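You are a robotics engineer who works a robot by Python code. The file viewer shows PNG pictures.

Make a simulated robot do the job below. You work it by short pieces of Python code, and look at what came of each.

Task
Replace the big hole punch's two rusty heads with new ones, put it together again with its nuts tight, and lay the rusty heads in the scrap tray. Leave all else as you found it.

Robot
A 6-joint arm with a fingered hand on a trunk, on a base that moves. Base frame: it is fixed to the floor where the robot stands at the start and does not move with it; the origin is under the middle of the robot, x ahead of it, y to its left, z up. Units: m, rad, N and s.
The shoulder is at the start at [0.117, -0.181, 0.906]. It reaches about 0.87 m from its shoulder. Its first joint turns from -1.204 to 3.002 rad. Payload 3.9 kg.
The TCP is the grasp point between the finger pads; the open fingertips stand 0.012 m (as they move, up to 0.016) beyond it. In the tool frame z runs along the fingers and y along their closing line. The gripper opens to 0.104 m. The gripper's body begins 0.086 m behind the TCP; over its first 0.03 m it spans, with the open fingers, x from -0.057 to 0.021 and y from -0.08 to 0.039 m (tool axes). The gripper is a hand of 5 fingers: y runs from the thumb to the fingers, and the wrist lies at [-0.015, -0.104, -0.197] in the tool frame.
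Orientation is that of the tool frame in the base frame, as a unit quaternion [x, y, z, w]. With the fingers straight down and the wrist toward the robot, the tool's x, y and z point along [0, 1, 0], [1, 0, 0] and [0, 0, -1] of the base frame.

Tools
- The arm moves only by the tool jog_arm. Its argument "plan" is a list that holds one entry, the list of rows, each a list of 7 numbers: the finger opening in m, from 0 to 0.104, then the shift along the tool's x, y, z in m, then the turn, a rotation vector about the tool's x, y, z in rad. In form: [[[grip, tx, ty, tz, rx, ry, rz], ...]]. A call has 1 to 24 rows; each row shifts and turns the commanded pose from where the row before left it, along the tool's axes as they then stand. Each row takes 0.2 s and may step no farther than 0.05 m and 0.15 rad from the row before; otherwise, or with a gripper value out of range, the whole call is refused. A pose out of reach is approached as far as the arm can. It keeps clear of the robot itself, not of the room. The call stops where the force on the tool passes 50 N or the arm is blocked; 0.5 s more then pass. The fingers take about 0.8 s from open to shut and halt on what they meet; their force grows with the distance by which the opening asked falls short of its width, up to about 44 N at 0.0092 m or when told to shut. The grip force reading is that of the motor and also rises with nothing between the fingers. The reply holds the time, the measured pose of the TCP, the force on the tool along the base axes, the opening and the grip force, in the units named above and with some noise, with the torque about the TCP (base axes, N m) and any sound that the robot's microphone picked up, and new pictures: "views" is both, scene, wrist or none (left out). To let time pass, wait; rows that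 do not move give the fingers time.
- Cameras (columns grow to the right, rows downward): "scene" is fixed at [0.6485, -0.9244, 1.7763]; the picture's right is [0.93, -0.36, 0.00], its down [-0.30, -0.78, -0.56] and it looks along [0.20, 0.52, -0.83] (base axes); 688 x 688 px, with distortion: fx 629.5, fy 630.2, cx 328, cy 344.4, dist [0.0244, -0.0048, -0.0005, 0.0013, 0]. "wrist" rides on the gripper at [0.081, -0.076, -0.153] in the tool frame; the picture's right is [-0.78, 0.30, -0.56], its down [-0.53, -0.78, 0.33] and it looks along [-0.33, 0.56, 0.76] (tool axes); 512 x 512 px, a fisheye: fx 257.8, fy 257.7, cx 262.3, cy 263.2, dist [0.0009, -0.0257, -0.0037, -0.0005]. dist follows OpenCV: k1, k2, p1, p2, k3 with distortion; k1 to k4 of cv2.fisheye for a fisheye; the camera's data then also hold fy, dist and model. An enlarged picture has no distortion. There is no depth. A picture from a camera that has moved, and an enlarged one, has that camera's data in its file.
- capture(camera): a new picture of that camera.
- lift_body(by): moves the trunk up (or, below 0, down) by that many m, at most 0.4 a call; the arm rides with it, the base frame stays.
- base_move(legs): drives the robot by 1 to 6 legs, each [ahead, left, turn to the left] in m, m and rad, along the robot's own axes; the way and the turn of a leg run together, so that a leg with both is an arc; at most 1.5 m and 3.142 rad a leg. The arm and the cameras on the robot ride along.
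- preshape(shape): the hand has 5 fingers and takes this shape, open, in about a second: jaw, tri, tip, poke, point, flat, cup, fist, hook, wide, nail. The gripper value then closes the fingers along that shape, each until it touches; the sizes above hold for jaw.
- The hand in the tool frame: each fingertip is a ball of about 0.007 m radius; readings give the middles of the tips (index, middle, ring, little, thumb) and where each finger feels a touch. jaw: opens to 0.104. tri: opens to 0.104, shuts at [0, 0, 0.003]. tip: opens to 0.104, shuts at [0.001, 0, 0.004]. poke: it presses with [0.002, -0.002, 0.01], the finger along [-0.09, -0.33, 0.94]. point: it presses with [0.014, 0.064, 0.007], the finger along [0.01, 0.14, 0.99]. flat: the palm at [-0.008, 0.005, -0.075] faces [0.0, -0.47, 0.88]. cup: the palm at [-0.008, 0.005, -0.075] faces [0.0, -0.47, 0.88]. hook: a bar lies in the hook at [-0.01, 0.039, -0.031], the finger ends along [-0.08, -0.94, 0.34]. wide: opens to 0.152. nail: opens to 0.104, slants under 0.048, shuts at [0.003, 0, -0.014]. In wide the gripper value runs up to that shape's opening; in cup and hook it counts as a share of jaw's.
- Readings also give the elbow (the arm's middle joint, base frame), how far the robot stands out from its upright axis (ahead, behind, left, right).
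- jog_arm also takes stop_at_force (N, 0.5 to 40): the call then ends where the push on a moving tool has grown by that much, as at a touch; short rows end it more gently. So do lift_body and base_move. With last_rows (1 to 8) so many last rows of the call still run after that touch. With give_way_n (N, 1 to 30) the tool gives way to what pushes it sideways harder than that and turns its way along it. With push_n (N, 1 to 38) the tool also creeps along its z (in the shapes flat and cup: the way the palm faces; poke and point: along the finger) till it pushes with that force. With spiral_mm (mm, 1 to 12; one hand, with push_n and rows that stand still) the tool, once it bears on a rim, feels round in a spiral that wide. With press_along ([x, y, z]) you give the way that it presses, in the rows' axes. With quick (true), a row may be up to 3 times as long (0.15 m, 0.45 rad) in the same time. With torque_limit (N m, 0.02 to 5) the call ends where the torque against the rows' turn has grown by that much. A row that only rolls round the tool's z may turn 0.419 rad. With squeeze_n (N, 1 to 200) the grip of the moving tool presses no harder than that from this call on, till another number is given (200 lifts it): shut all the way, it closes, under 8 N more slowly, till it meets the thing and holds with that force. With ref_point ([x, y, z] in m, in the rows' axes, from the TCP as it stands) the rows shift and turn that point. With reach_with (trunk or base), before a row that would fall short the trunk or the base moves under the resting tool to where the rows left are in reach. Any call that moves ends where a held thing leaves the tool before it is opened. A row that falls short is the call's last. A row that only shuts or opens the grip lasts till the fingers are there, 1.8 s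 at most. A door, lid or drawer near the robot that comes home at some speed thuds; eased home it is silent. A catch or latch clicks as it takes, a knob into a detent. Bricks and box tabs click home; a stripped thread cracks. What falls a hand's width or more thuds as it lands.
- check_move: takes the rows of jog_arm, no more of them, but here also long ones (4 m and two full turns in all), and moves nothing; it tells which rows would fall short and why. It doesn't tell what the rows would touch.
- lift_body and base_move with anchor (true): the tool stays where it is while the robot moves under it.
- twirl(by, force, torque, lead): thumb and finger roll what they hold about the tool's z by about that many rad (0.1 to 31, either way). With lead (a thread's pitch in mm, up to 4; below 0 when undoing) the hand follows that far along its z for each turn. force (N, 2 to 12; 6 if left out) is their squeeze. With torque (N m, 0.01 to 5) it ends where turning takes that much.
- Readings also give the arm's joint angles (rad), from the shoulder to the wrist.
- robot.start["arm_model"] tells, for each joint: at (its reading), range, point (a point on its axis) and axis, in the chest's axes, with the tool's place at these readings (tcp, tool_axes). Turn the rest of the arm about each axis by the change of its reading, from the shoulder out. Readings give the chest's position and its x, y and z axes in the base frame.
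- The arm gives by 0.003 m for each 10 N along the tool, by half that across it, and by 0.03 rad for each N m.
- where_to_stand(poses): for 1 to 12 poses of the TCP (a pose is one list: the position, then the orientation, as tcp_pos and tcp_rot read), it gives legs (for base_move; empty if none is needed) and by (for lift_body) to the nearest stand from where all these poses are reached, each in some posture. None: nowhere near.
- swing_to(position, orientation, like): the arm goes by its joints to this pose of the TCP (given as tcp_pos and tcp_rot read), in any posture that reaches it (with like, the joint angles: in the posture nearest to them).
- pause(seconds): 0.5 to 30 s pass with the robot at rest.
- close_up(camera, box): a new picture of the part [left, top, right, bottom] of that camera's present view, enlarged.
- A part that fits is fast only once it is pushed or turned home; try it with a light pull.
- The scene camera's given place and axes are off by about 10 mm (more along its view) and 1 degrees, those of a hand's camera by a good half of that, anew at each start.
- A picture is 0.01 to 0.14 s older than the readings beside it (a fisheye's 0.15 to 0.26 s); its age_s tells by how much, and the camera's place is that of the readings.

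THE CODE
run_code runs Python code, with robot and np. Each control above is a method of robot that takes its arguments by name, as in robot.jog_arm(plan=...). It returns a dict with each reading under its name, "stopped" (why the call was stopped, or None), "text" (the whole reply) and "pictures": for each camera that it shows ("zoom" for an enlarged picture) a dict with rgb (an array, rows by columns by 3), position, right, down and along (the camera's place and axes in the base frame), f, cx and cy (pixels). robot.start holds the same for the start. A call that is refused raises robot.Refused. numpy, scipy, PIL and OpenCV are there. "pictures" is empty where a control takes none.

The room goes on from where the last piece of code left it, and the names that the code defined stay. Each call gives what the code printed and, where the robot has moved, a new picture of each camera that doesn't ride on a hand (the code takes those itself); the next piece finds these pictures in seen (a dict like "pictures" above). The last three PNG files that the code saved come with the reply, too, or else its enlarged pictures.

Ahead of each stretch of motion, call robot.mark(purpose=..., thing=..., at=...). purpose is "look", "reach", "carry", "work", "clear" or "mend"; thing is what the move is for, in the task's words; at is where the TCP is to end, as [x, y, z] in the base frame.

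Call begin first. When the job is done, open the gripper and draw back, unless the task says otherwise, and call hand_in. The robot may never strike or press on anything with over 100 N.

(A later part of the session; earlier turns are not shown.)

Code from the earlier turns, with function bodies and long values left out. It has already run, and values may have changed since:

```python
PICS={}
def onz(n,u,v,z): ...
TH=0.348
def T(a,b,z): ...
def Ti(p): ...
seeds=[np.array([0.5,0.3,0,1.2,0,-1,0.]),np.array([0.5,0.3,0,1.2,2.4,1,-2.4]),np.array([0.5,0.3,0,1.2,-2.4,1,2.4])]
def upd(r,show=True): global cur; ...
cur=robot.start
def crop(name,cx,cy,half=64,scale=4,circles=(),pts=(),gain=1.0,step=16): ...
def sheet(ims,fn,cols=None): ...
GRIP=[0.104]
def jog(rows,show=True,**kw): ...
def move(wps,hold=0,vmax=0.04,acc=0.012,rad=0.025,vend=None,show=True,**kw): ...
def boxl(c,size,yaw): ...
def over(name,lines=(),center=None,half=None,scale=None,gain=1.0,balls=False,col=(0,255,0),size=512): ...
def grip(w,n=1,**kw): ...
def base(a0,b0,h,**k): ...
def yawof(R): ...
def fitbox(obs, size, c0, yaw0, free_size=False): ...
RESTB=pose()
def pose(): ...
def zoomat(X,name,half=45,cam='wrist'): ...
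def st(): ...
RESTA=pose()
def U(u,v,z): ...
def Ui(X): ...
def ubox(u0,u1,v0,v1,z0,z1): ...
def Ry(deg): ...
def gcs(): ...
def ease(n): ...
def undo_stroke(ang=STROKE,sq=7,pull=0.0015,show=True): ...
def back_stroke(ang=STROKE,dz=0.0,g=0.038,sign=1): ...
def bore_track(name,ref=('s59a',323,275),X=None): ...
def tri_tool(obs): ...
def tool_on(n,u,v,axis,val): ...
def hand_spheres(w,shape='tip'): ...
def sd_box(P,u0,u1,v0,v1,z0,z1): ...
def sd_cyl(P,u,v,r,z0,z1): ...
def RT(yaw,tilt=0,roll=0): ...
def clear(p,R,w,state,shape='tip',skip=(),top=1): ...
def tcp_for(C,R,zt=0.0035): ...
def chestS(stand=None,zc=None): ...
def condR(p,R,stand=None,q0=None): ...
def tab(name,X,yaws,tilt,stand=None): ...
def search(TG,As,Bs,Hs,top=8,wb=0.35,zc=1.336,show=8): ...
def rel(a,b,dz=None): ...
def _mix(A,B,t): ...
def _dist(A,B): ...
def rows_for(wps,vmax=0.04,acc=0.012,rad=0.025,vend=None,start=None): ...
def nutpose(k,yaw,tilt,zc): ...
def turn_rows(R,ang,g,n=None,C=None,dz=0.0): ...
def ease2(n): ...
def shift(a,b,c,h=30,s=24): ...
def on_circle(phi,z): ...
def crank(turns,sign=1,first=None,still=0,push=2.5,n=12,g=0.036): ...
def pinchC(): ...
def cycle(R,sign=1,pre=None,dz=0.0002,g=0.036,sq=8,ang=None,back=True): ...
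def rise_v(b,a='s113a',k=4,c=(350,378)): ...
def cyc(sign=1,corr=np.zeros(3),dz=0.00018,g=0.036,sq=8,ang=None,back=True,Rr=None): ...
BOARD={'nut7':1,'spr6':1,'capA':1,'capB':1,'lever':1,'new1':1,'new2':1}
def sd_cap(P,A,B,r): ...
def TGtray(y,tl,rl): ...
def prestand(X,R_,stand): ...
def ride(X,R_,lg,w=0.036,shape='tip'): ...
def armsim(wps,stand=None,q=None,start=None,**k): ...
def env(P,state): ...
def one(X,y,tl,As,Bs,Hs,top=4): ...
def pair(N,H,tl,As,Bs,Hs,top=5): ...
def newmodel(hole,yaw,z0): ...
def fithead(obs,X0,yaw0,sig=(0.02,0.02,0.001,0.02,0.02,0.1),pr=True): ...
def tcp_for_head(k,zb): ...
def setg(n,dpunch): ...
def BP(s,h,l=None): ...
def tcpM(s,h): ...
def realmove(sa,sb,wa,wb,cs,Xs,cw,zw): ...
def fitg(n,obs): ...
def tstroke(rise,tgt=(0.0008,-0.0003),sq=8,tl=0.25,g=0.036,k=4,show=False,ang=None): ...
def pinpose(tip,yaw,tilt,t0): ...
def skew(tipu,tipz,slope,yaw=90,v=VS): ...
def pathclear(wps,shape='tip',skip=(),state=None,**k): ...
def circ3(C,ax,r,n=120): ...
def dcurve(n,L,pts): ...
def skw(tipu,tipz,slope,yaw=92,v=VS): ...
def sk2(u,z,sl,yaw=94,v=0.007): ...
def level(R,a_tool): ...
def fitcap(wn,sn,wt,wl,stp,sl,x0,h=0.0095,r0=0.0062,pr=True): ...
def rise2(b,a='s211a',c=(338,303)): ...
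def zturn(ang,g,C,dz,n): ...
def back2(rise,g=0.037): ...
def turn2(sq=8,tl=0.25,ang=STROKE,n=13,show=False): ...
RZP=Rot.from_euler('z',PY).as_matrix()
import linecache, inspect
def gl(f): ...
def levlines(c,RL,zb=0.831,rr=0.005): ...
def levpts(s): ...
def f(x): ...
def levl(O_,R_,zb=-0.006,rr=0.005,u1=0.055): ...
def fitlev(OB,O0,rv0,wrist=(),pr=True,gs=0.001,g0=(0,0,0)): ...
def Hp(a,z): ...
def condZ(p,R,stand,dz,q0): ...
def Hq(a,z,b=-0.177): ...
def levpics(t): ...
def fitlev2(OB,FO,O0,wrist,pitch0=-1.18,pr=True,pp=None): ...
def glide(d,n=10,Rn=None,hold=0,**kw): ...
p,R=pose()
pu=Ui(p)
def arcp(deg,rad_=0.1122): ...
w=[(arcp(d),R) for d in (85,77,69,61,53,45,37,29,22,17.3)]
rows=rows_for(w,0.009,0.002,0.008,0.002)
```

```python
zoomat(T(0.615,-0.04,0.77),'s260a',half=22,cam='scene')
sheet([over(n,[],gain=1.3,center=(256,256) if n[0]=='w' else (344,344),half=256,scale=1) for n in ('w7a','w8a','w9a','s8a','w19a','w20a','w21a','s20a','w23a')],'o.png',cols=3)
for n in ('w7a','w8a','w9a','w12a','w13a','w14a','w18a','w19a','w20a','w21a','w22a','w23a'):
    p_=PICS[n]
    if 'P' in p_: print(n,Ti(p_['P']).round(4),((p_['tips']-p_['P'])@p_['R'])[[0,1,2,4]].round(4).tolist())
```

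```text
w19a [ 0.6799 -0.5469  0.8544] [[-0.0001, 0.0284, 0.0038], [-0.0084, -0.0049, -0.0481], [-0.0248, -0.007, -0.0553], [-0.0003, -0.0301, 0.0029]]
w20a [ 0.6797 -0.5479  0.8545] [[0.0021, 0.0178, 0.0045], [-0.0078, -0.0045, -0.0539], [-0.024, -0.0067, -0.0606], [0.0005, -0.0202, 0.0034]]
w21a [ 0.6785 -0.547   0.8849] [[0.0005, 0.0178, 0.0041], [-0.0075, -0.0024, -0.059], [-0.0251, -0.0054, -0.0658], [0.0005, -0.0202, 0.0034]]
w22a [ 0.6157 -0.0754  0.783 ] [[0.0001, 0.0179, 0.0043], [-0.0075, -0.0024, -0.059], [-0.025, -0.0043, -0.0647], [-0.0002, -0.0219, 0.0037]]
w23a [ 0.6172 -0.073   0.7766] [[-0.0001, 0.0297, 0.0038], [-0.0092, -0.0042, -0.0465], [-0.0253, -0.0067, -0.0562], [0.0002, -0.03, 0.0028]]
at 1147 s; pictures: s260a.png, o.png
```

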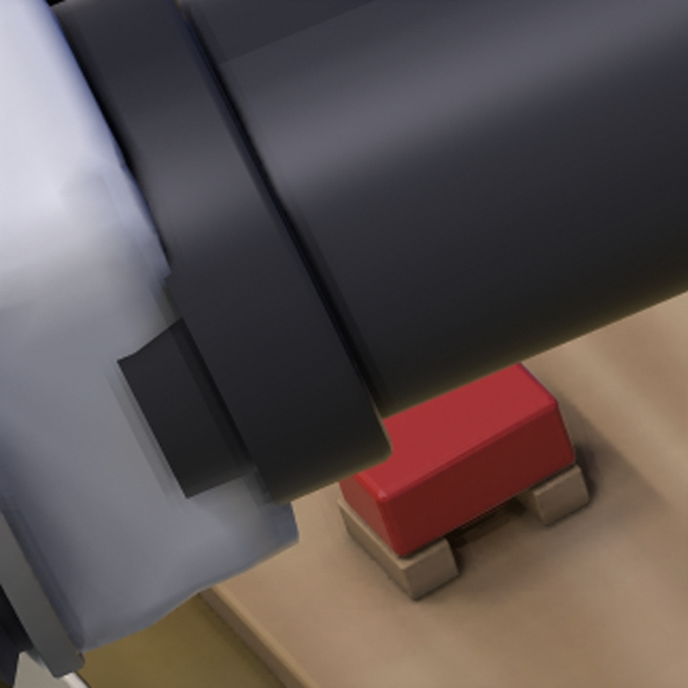

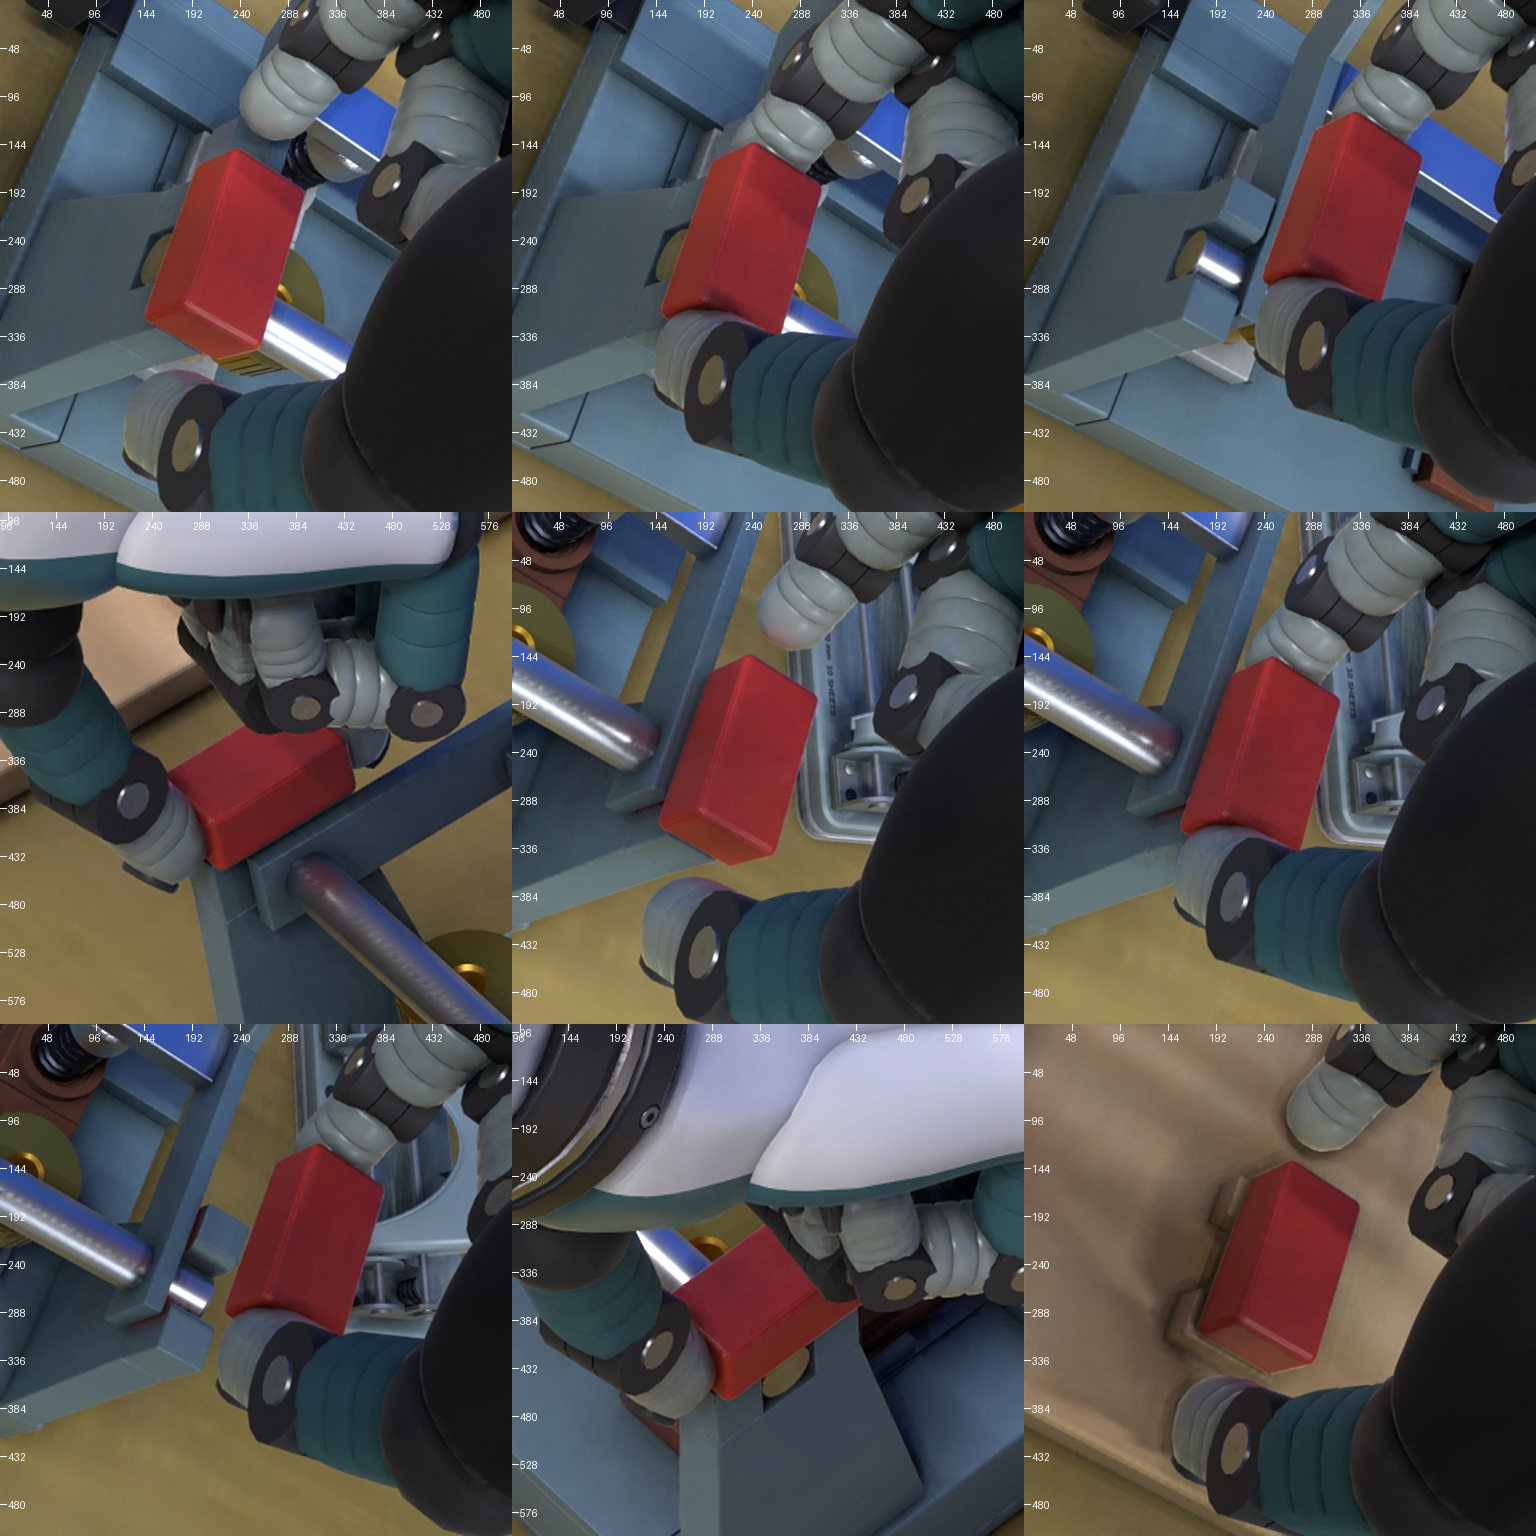

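```python
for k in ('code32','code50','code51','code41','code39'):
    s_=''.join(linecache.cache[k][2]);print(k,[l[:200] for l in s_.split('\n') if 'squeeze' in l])
CAPL=U(-0.0004,0.1526,0.8545);CAPR=U(0.0,-0.1529,0.8545)
kp=[('A',RESTA[0],1),('B',RESTB[0],1),('L',CAPL,2.6),('R',CAPR,2.6)]
res=[]
for a0 in (0.12,0.15,0.18,0.21,0.24):
  for b0 in (0.0,0.04,0.08,0.12,0.16,0.20):
    for h in (-5,0,5,10,15,20):
        stand=(a0,b0,h);o=[]
        for k,X,y in kp:
            oo=[condR(X+[0,0,dz],Ry(y),stand,seeds[0]) for dz in ((0,0.11) if k in 'AB' else (0,0.04))]
            o.append((round(float(min(x[0] for x in oo)),3),round(float(min(x[1] for x in oo)),2)))
        res.append((stand,o))
def score(o,ids): return min(min(o[i][0],0.04+0.5*o[i][1]) for i in ids)
for ids in ((0,1,2,3),(0,1,2),(0,3),(3,),(1,2)):
    print(ids)
    for s_,o in sorted(res,key=lambda r:-score(r[1],ids))[:5]: print('  ',s_,o)
```

```text
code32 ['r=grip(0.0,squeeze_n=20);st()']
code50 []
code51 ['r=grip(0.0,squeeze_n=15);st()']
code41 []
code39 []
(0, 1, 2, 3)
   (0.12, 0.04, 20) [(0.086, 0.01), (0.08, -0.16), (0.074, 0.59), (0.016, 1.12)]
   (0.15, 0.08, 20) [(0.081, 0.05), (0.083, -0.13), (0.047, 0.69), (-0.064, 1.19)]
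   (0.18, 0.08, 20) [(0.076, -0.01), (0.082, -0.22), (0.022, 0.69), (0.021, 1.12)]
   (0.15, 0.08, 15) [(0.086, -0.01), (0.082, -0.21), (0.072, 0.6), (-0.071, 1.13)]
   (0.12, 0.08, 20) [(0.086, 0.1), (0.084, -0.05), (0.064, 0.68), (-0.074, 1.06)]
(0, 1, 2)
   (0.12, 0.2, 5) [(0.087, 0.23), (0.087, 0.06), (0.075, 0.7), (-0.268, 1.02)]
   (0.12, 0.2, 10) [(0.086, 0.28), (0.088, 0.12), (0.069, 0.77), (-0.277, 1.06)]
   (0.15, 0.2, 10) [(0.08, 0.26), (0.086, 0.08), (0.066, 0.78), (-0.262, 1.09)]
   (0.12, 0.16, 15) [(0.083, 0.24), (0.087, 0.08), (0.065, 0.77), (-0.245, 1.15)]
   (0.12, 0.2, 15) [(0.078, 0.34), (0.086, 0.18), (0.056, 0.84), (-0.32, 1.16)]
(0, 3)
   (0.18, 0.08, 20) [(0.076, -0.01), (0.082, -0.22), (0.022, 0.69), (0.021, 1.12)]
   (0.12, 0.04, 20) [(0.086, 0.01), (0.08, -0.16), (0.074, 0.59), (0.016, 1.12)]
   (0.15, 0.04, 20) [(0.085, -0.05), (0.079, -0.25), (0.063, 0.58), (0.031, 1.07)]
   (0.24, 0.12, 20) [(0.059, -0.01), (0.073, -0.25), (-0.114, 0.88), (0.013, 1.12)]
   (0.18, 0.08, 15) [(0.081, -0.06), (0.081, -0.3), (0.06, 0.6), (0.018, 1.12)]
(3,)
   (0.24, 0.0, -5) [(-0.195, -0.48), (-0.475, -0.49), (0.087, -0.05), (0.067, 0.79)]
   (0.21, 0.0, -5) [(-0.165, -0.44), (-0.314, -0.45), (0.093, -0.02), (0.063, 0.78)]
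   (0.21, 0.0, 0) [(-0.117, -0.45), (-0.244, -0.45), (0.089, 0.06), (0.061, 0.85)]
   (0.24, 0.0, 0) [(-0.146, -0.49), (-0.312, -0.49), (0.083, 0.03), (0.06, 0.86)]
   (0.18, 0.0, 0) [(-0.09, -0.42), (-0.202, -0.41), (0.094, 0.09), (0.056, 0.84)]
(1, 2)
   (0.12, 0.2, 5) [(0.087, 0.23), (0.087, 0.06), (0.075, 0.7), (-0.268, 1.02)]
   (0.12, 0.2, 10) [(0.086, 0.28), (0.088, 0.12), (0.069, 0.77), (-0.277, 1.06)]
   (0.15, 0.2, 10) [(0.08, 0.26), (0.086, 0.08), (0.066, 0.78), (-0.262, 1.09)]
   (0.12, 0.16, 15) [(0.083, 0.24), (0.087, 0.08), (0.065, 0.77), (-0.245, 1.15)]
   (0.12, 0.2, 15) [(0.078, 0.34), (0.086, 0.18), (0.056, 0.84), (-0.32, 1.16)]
at 1147 s; pictures: none, as the robot has not moved
```

```python
SBs=(0.19,0.19,10);RB_=Ry(1.1)
ph,Rh=prestand(np.r_[RESTB[0][:2],0.905],RB_,SBs);print(Ti(ph).round(3),np.degrees(yawof(Rh)-TH))
p,R=pose()
w=[(p+[0,0,0.062],R,0.042),(ph+[0,0,0.012],Rh,0.06)];armsim(w)
robot.mark(purpose='clear',thing="the punch's lever",at=[float(x) for x in p+[0,0,0.062]])
r=jog([[0.012,0,0,0,0,0,0],[0.026,0,0,0,0,0,0],[0.042,0,0,0,0,0,0]],squeeze_n=10);st();print(cur['fingertips'],cur['touch'])
zoomat(U(0.02,-0.15,0.84),'s261R',half=26,cam='scene');print(shift('s259R','s261R',(500,180),h=40,s=30))
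sheet([crop('s259R',344,300,256,1,gain=1.3),crop('s261R',344,300,256,1,gain=1.3)],'o.png')
```

```text
[ 0.615 -0.252  0.905] -14.171211715203572
rows 10 sheet 0.362 sv 0.072 body 0.08 dq 0.17 lowest joint 1.004 [-0.14  0.13  0.    2.16 -0.   -1.38  0.22]
t 1149.3 stopped None | tcp [ 0.8614 -0.1023  0.8516] tab [ 0.7749 -0.3899  0.8516] yaw -3.1 z [-0.002  0.001 -1.   ] | F [-0.1, 0.4, -0.3] T [0.04, -0.02, 0.0] | grip 0.0406 0.1 | q [0.415, 0.37, 0.0, 1.211, 0.452, -1.011, -0.194]
   > mean force: [0.62, -0.06, -0.55]
   > joints allow a turn about the tool's z of: [1.745, -0.873]
pose [ 0.7752 -0.3899  0.852 ] yaw -3.09 z [-0.      0.0015 -1.    ] d [-0.7  1.1  0.3] tips [[0.0094, 0.0277, 0.0049], [-0.0002, -0.0296, 0.0028]]
Traceback (most recent call last):
  File "code390", line 6, in <module>
    r=jog([[0.012,0,0,0,0,0,0],[0.026,0,0,0,0,0,0],[0.042,0,0,0,0,0,0]],squeeze_n=10);st();print(cur['fingertips'],cur['touch'])
                                                                                                                   ~~~^^^^^^^^^
KeyError: 'touch'
at 1149 s; pictures: scene
```

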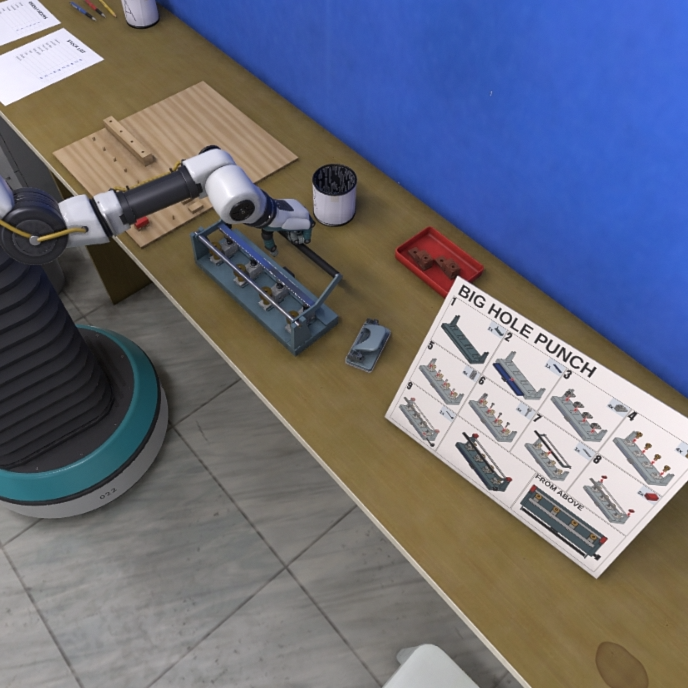

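```python
zoomat(U(0.02,-0.15,0.84),'s261R',half=26,cam='scene');print(shift('s259R','s261R',(500,180),h=40,s=30))
p,R=pose()
w=[(p+[0,0,0.062],R,0.042),(ph+[0,0,0.005],Rh,0.09)]
robot.mark(purpose='reach',thing="the left red cap",at=[float(x) for x in RESTB[0]])
r=move(w,vmax=0.035,acc=0.009,squeeze_n=10);st()
upd(robot.preshape(shape='tip'),False);GRIP[0]=0.104
r=base(*SBs);st()
BOARD['lever']=0
zoomat(U(0.05,0.0,0.83),'s262a',half=85,cam='scene');zoomat(T(0.616,-0.04,0.77),'w262a',half=45)
```

```text
(array([2.8683, 8.7989]), 0.9885667562484741)
t 1152.7 stopped None | tcp [ 0.6636 -0.0286  0.9091] tab [ 0.6141 -0.2532  0.9091] yaw -14.0 z [-0.     0.003 -1.   ] | F [1.3, -0.7, 0.2] T [0.01, 0.02, 0.0] | grip 0.0916 0.0 | q [-0.147, 0.134, 0.0, 2.135, 0.002, -1.353, 0.218]
   > joints allow a turn about the tool's z of: [0.175, -1.92]
pose [ 0.6141 -0.2531  0.9088] yaw -14.12 z [ 0.0002  0.0022 -1.    ] d [ 0.5 -0.1 -0.5] tips [[0.0086, 0.052, 0.0043], [-0.0001, -0.0527, 0.0031]]
t 1155.6 stopped None | tcp [0.5813 0.2019 0.9107] tab [ 0.6153 -0.0084  0.9107] yaw 1.3 z [ 0.004 -0.008 -1.   ] | F [0.1, -0.3, -0.2] T [-0.02, 0.01, -0.01] | grip 0.1 0.0 | q [-0.143, 0.122, 0.0, 2.135, -0.012, -1.353, 0.209]
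stand [0.1859 0.1888] 10.3
pose [ 0.6152 -0.0079  0.9103] yaw 1.15 z [ 0.0014 -0.0059 -1.    ] d [ 1.6  0.2 -0.3] tips [[0.0008, 0.0534, 0.0044], [0.0007, -0.0597, 0.0028]]
at 1156 s; pictures: scene, s261R.png, s262a.png, w262a.png
```

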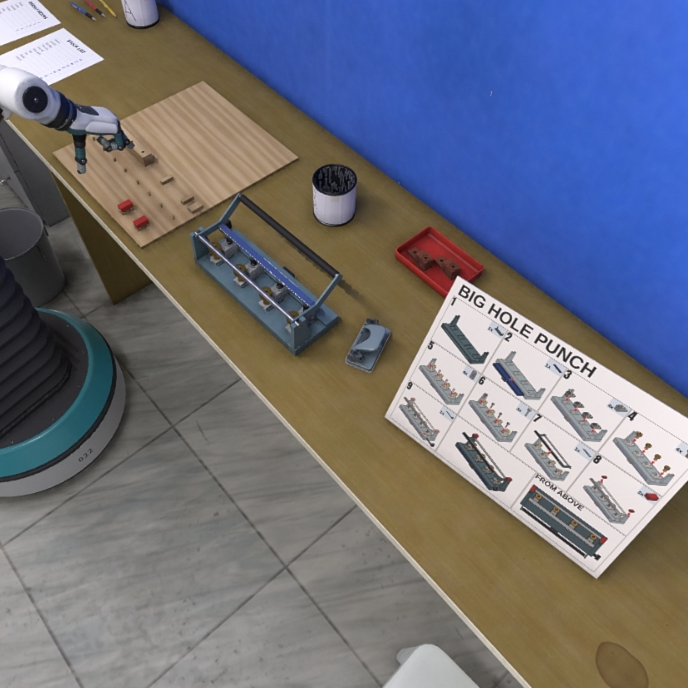

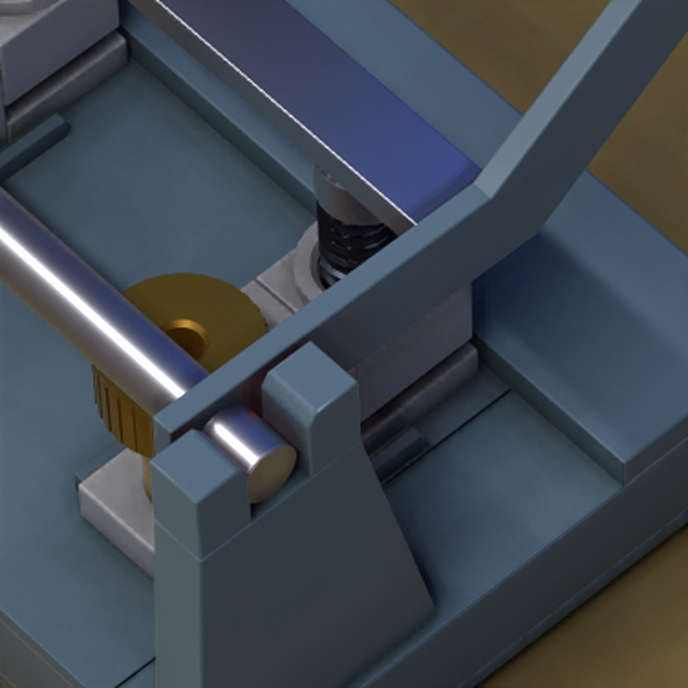

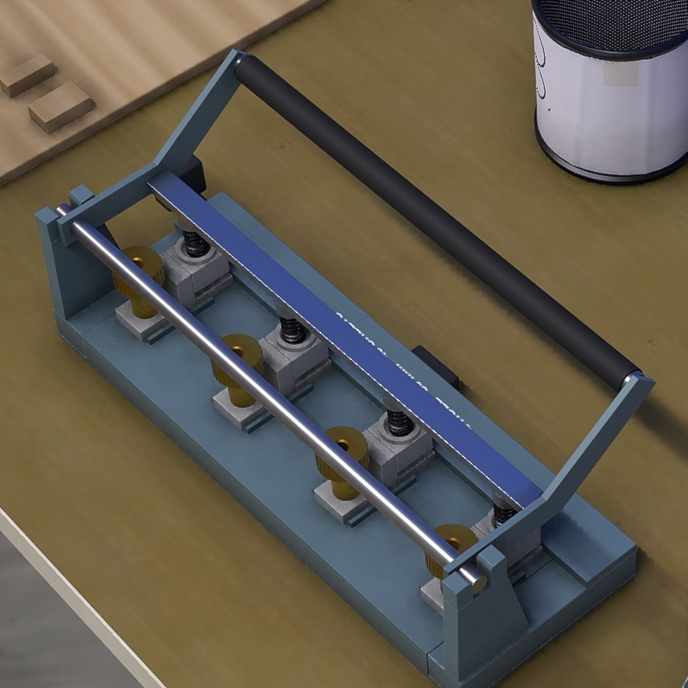

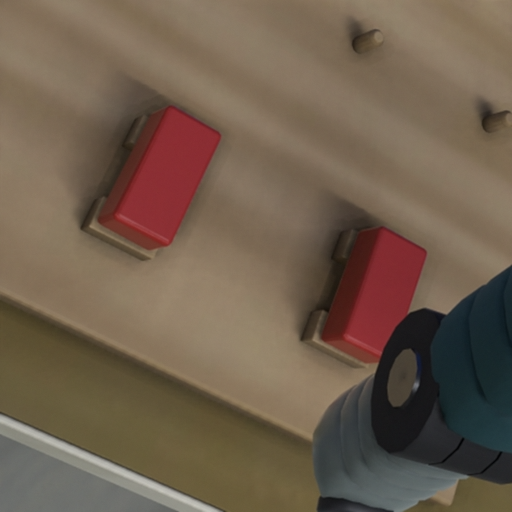

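```python
cB=np.mean([onz('w262a',*a,0.777) for a in ((171,106),(221,134),(168,245),(116,211))],0);print(Ti(cB).round(4),Ti(RESTB[0]).round(4))
GB=np.r_[cB[:2],0.775]
w=[(GB+[0,0,0.06],RB_,0.044),(GB+[0,0,0.02],RB_,0.044)];armsim(w)
r=move(w,hold=2,vmax=0.03,acc=0.009,vend=0.005,squeeze_n=10);st()
zoomat(GB,'w263a',half=45);zoomat(GB,'s263a',half=26,cam='scene')
p,R=pose();Lc=boxl(np.r_[p[:2],0.771],(0.029,0.015,0.012),yawof(R))
sheet([over('w263a',Lc,balls=True,center=(256,256),half=128,scale=3,gain=1.4),over('s263a',Lc,balls=True,center=(344,344),half=192,scale=2,gain=1.2)],'o.png')
```

```text
[ 0.6148 -0.0074  0.777 ] [ 0.6162 -0.0081  0.7751]
rows 6 sheet 0.762 sv 0.077 body 0.02 dq 0.10 lowest joint 0.948 [-0.19  0.09  0.    1.79 -0.04 -0.97  0.21]
t 1157.5 stopped None | tcp [0.5812 0.2014 0.7943] tab [ 0.615  -0.0089  0.7943] yaw 1.3 z [ 0.004 -0.005 -1.   ] | F [-0.2, 0.3, 0.8] T [0.0, -0.02, -0.04] | grip 0.0428 0.1 | q [-0.19, 0.08, 0.0, 1.794, -0.056, -0.967, 0.211]
   > mean force: [0.32, -0.07, 0.21]
   > joints allow a turn about the tool's z of: [0.175, -2.443]
pose [ 0.6148 -0.0083  0.7942] yaw 1.21 z [-0.     -0.0051 -1.    ] d [1.4 0.3 0.5] tips [[0.0004, 0.0275, 0.0038], [0.0001, -0.0283, 0.0035]]
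at 1158 s; pictures: scene, w263a.png, s263a.png, o.png
```

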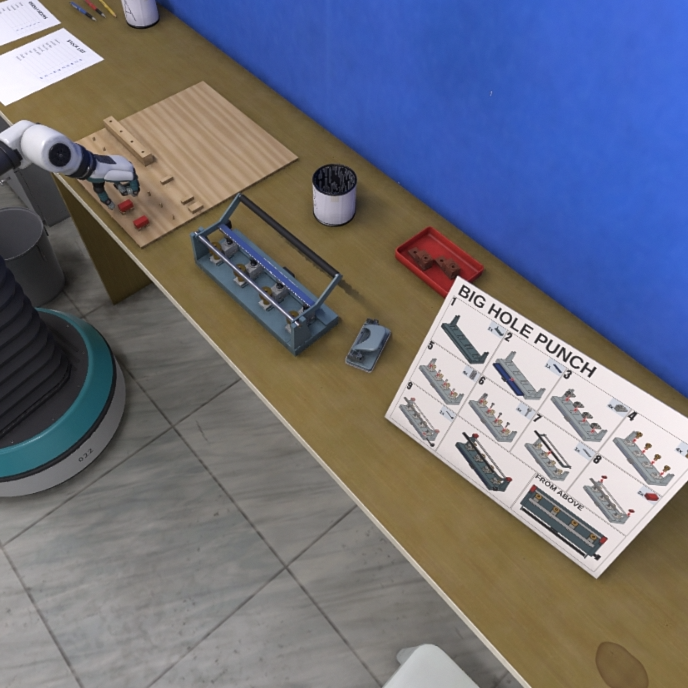

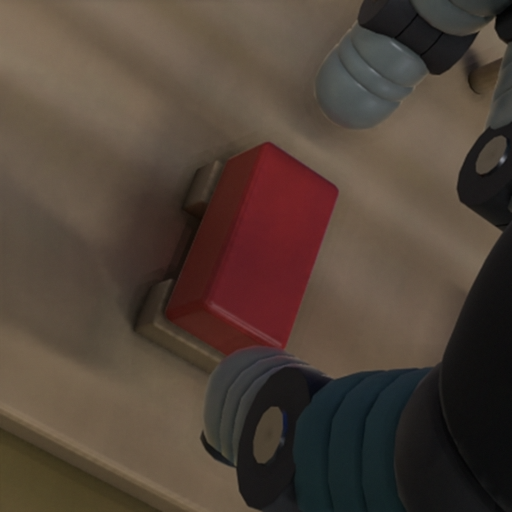

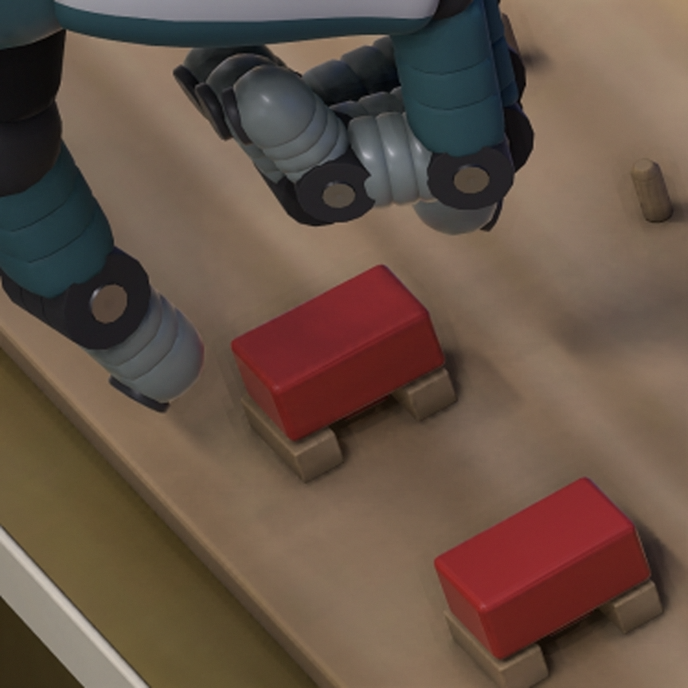

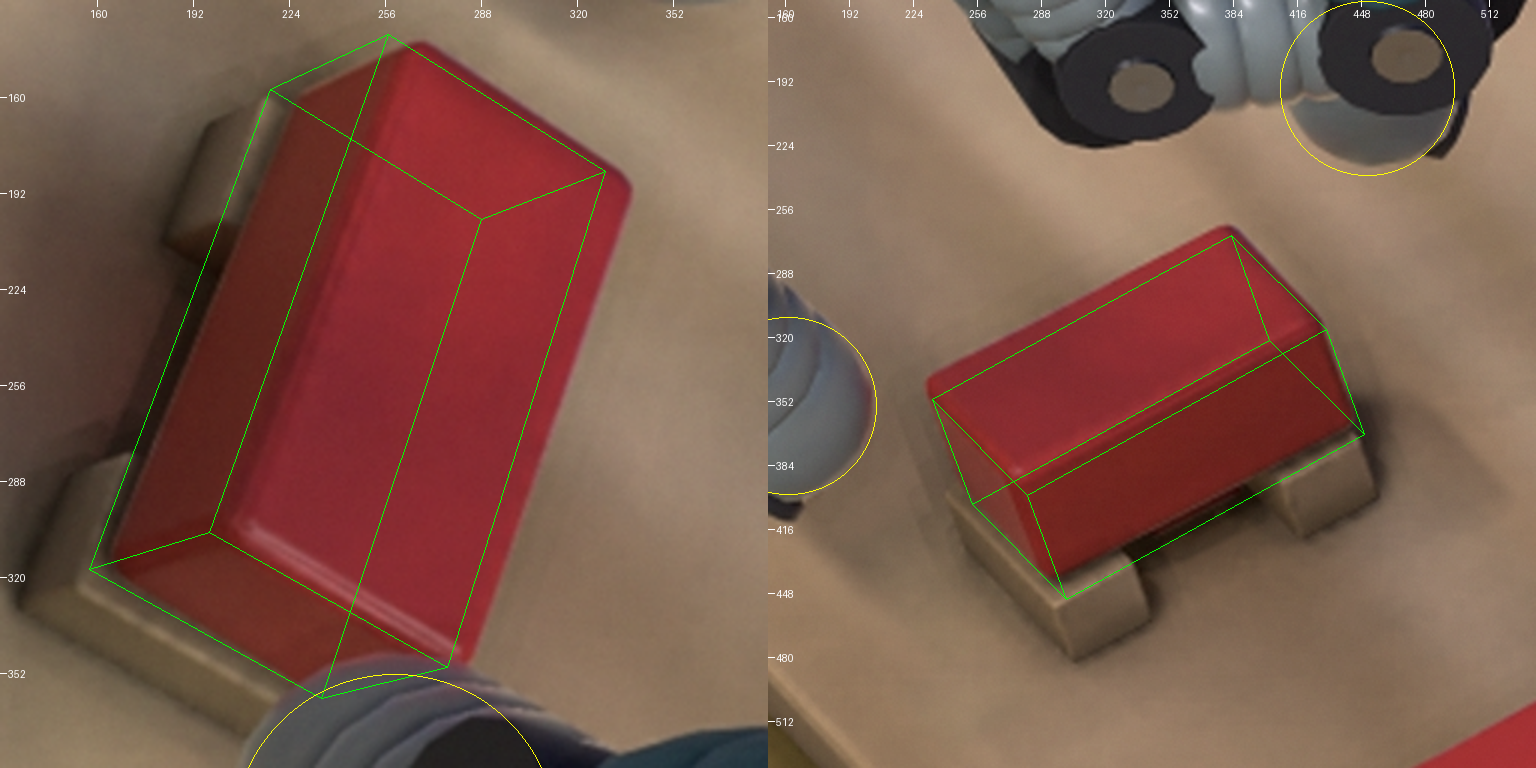

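```python
x=fitbox([('w263a',267.3,140,(1,1,1)),('w263a',340.3,188,(1,-1,1)),('w263a',283.3,350.7,(-1,-1,1)),('w263a',205.3,303,(-1,1,1)),('w263a',163,315.3,(-1,1,-1)),('s263a',383,263,(1,1,1)),('s263a',229,343,(-1,1,1)),('s263a',276,390.5,(-1,-1,1)),('s263a',430,311,(1,-1,1)),('s263a',294.5,442,(-1,-1,-1)),('s263a',447,362,(1,-1,-1))],(0.029,0.015,0.012),GB-[0,0,0.002],TH,True)
CS=np.array([0.029,0.015,0.012])+x[6:9];CB=x[:3].copy();RB2=Ry(np.degrees(x[5]))
GB=CB+[0,0,0.0037]
r=move([(GB+[0,0,0.008],RB2,0.044),(GB,RB2,0.044)],hold=2,vmax=0.006,acc=0.003,stop_at_force=3.5);st()
zoomat(GB,'w264a',half=45);zoomat(GB,'s264a',half=26,cam='scene')
p,R=pose();Lc=boxl(p+R@[0,0,0.0037],CS,yawof(R))
sheet([over('w264a',Lc,balls=True,center=(256,256),half=192,scale=2,gain=1.4),over('s264a',Lc,balls=True,center=(344,344),half=192,scale=2,gain=1.2)],'o.png')
```

```text
center [ 0.6146 -0.0087  0.7732] rot deg(a,b,z) [ 0.1  0.2 -0.4] size [0.0291 0.0151 0.0117] res [ 0.6 -1.7 -0.4 -1.3  0.3  0.5 -0.9 -0.3  1.7 -0.  -0.3  0.1  0.9 -0.8 -0.6  1.1 -1.5  0.7 -0.   0.6 -0.5  0.9]
t 1158.9 stopped None | tcp [0.5806 0.2015 0.7767] tab [ 0.6145 -0.0086  0.7767] yaw -0.4 z [ 0.002  0.006 -1.   ] | F [0.0, 1.2, 0.5] T [-0.03, 0.04, 0.0] | grip 0.0428 0.0 | q [-0.188, 0.073, 0.0, 1.733, -0.075, -0.908, 0.251]
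   > mean force: [0.15, 0.4, 0.13]
   > joints allow a turn about the tool's z of: [0.175, -2.793]
pose [ 0.6148 -0.0077  0.7769] yaw -0.54 z [ 0.0033  0.0072 -1.    ] d [1.1 1.9 0.7] tips [[0.0, 0.0286, 0.0043], [0.0005, -0.0308, 0.0029]]
at 1159 s; pictures: scene, w264a.png, s264a.png, o.png
```

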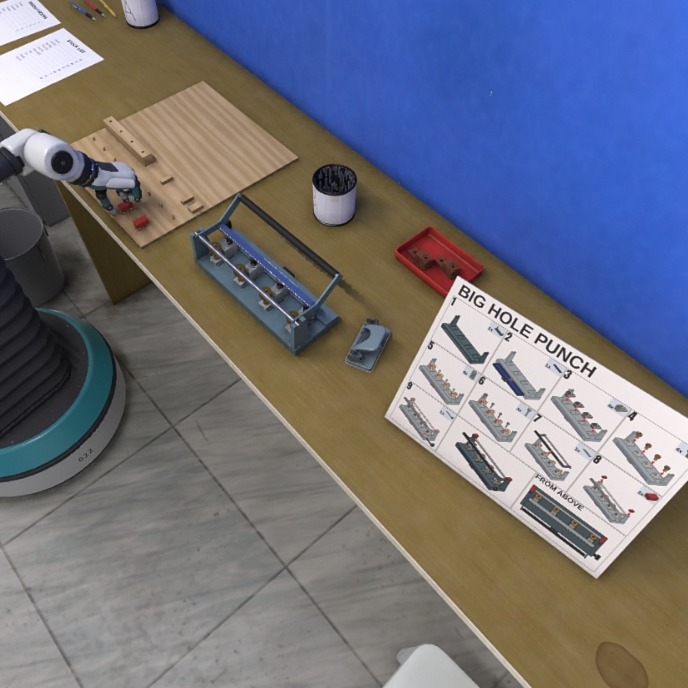

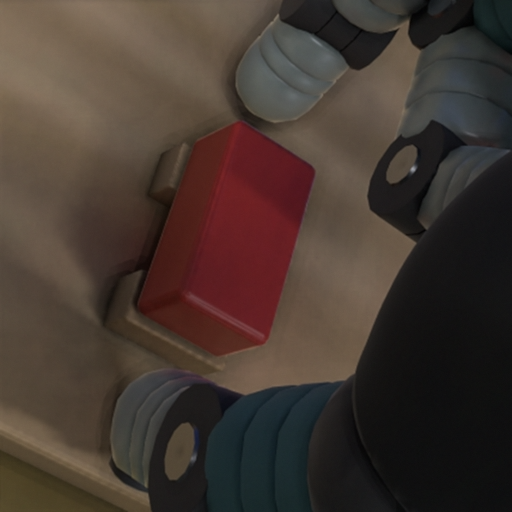

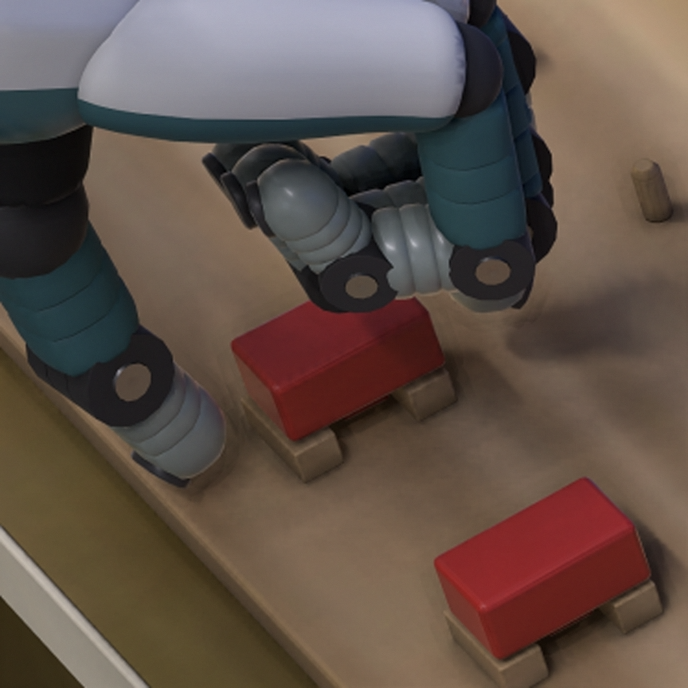

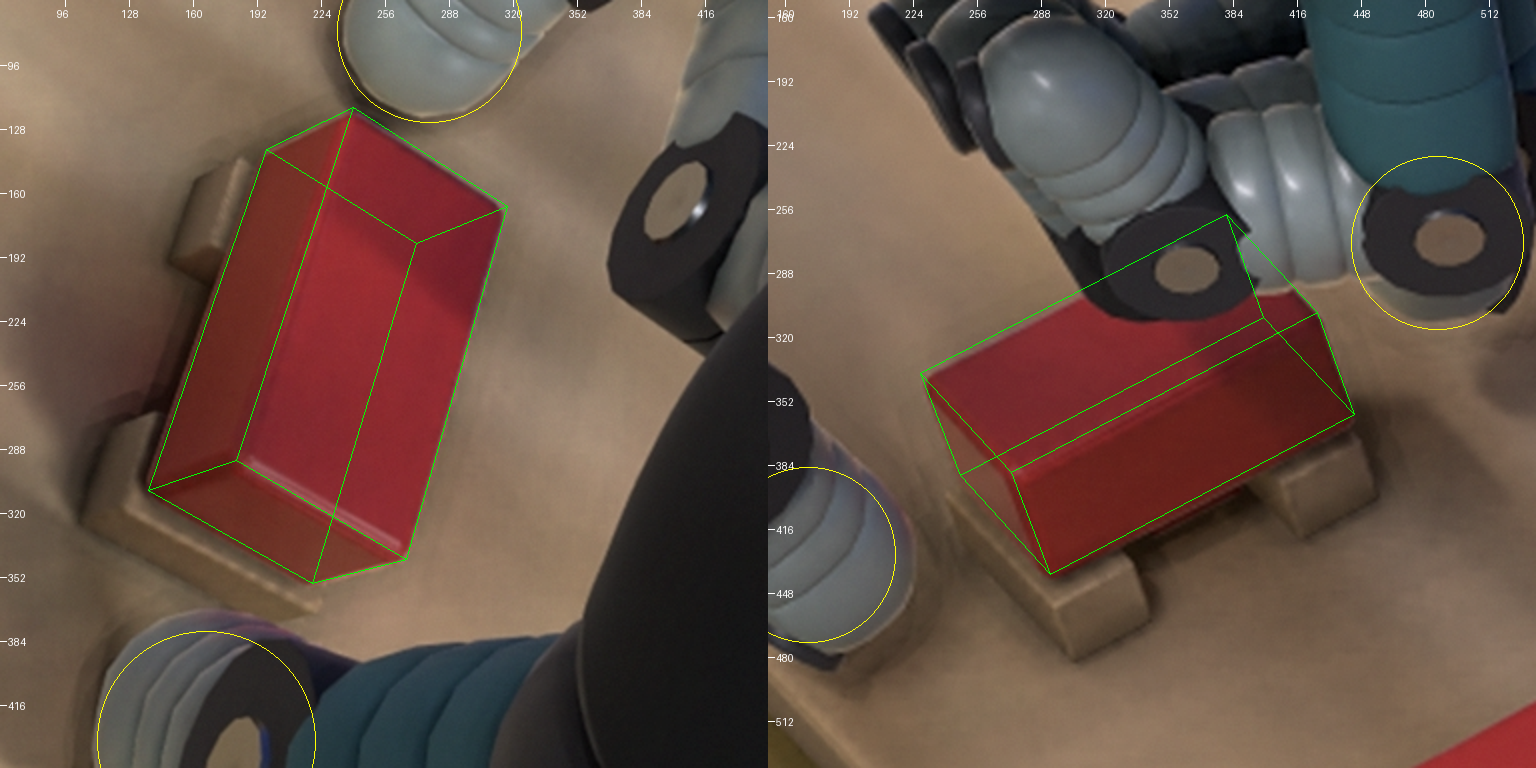

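```python
r=grip(0.0,squeeze_n=14);st();print(cur['fingertips'])
zoomat(GB,'w265a',half=45)
CLc=U(-0.0005,0.1524,0.8505);RCL=Ry(2.6);CT=np.array([0,0,0.0037])
tg=CLc+[0,0,0.010]-RCL@CT;p,R=pose()
w=[(p+[0,0,0.108],R),(tg+[0,0,0.024],RCL),(tg,RCL)];armsim(w)
if 0.018<r['grip_width']<0.032:
    robot.mark(purpose='carry',thing="the left red cap",at=[float(x) for x in tg-[0,0,0.010]])
    r=move(w,hold=2,vmax=0.034,acc=0.007,vend=0.004);st();print(cur['fingertips']);BOARD['capB']=0
    zoomat(CLc,'w266a',half=45);zoomat(CLc,'s266a',half=12,cam='scene')
    p,R=pose();Lc=boxl(p+R@CT,CS,yawof(R))+ubox(-0.0153,0.0142,0.1474,0.1572,0.831,0.8445)
    sheet([over('w266a',Lc,center=(256,256),half=128,scale=3,gain=1.4),over('s266a',Lc,center=(344,344),half=192,scale=2,gain=1.3)],'o.png')
```

```text
t 1160.5 stopped None | tcp [0.5806 0.2014 0.7768] tab [ 0.6145 -0.0087  0.7768] yaw -0.4 z [ 0.002  0.006 -1.   ] | F [0.1, 0.2, -0.3] T [0.0, 0.01, -0.01] | grip 0.0256 13.7 | q [-0.188, 0.073, 0.0, 1.733, -0.075, -0.908, 0.251]
   > mean force: [0.05, -0.17, -0.04]
   > touch: [[0.0017, 0.0176, 0.0025], -, -, -, [0.0002, -0.0129, 0.0033]]
   > joints allow a turn about the tool's z of: [0.175, -2.793]
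pose [ 0.6148 -0.0078  0.777 ] yaw -0.52 z [ 0.0033  0.0066 -1.    ] d [1.1 1.9 0.7] tips [[0.0005, 0.0212, 0.0036], [-0.0001, -0.0192, 0.0032]]
[[0.0005, 0.0212, 0.0036], [-0.009, -0.0044, -0.0526], [-0.0247, -0.0062, -0.0599], [-0.0361, -0.007, -0.0665], [-0.0001, -0.0192, 0.0032]]
rows 12 sheet 0.535 sv 0.059 body 0.00 dq 0.17 lowest joint 0.941 [-0.25  0.91  0.    1.65  0.73 -0.74  0.28]
t 1164.1 stopped None | tcp [ 0.7065 -0.0008  0.8626] tab [ 0.6639 -0.2417  0.8626] yaw 2.4 z [-0.004 -0.002 -1.   ] | F [0.0, -0.4, -0.2] T [0.0, -0.01, 0.0] | grip 0.0253 14.5 | q [-0.255, 0.916, 0.0, 1.662, 0.709, -0.749, 0.304]
   > mean force: [-0.29, 0.01, 0.06]
   > touch: [[0.0005, 0.0171, 0.0044], -, -, -, [0.0021, -0.0132, 0.0026]]
   > joints allow a turn about the tool's z of: [2.967, -1.571]
pose [ 0.6637 -0.2416  0.8629] yaw 2.42 z [-0.0038 -0.0011 -1.    ] d [0.  0.1 0.8] tips [[0.0005, 0.0212, 0.0036], [0.0011, -0.0182, 0.0034]]
[[0.0005, 0.0212, 0.0036], [-0.009, -0.0024, -0.059], [-0.0247, -0.0037, -0.0661], [-0.0371, -0.0042, -0.0715], [0.0011, -0.0182, 0.0034]]
at 1164 s; pictures: scene, w266a.png, s266a.png, o.png
```

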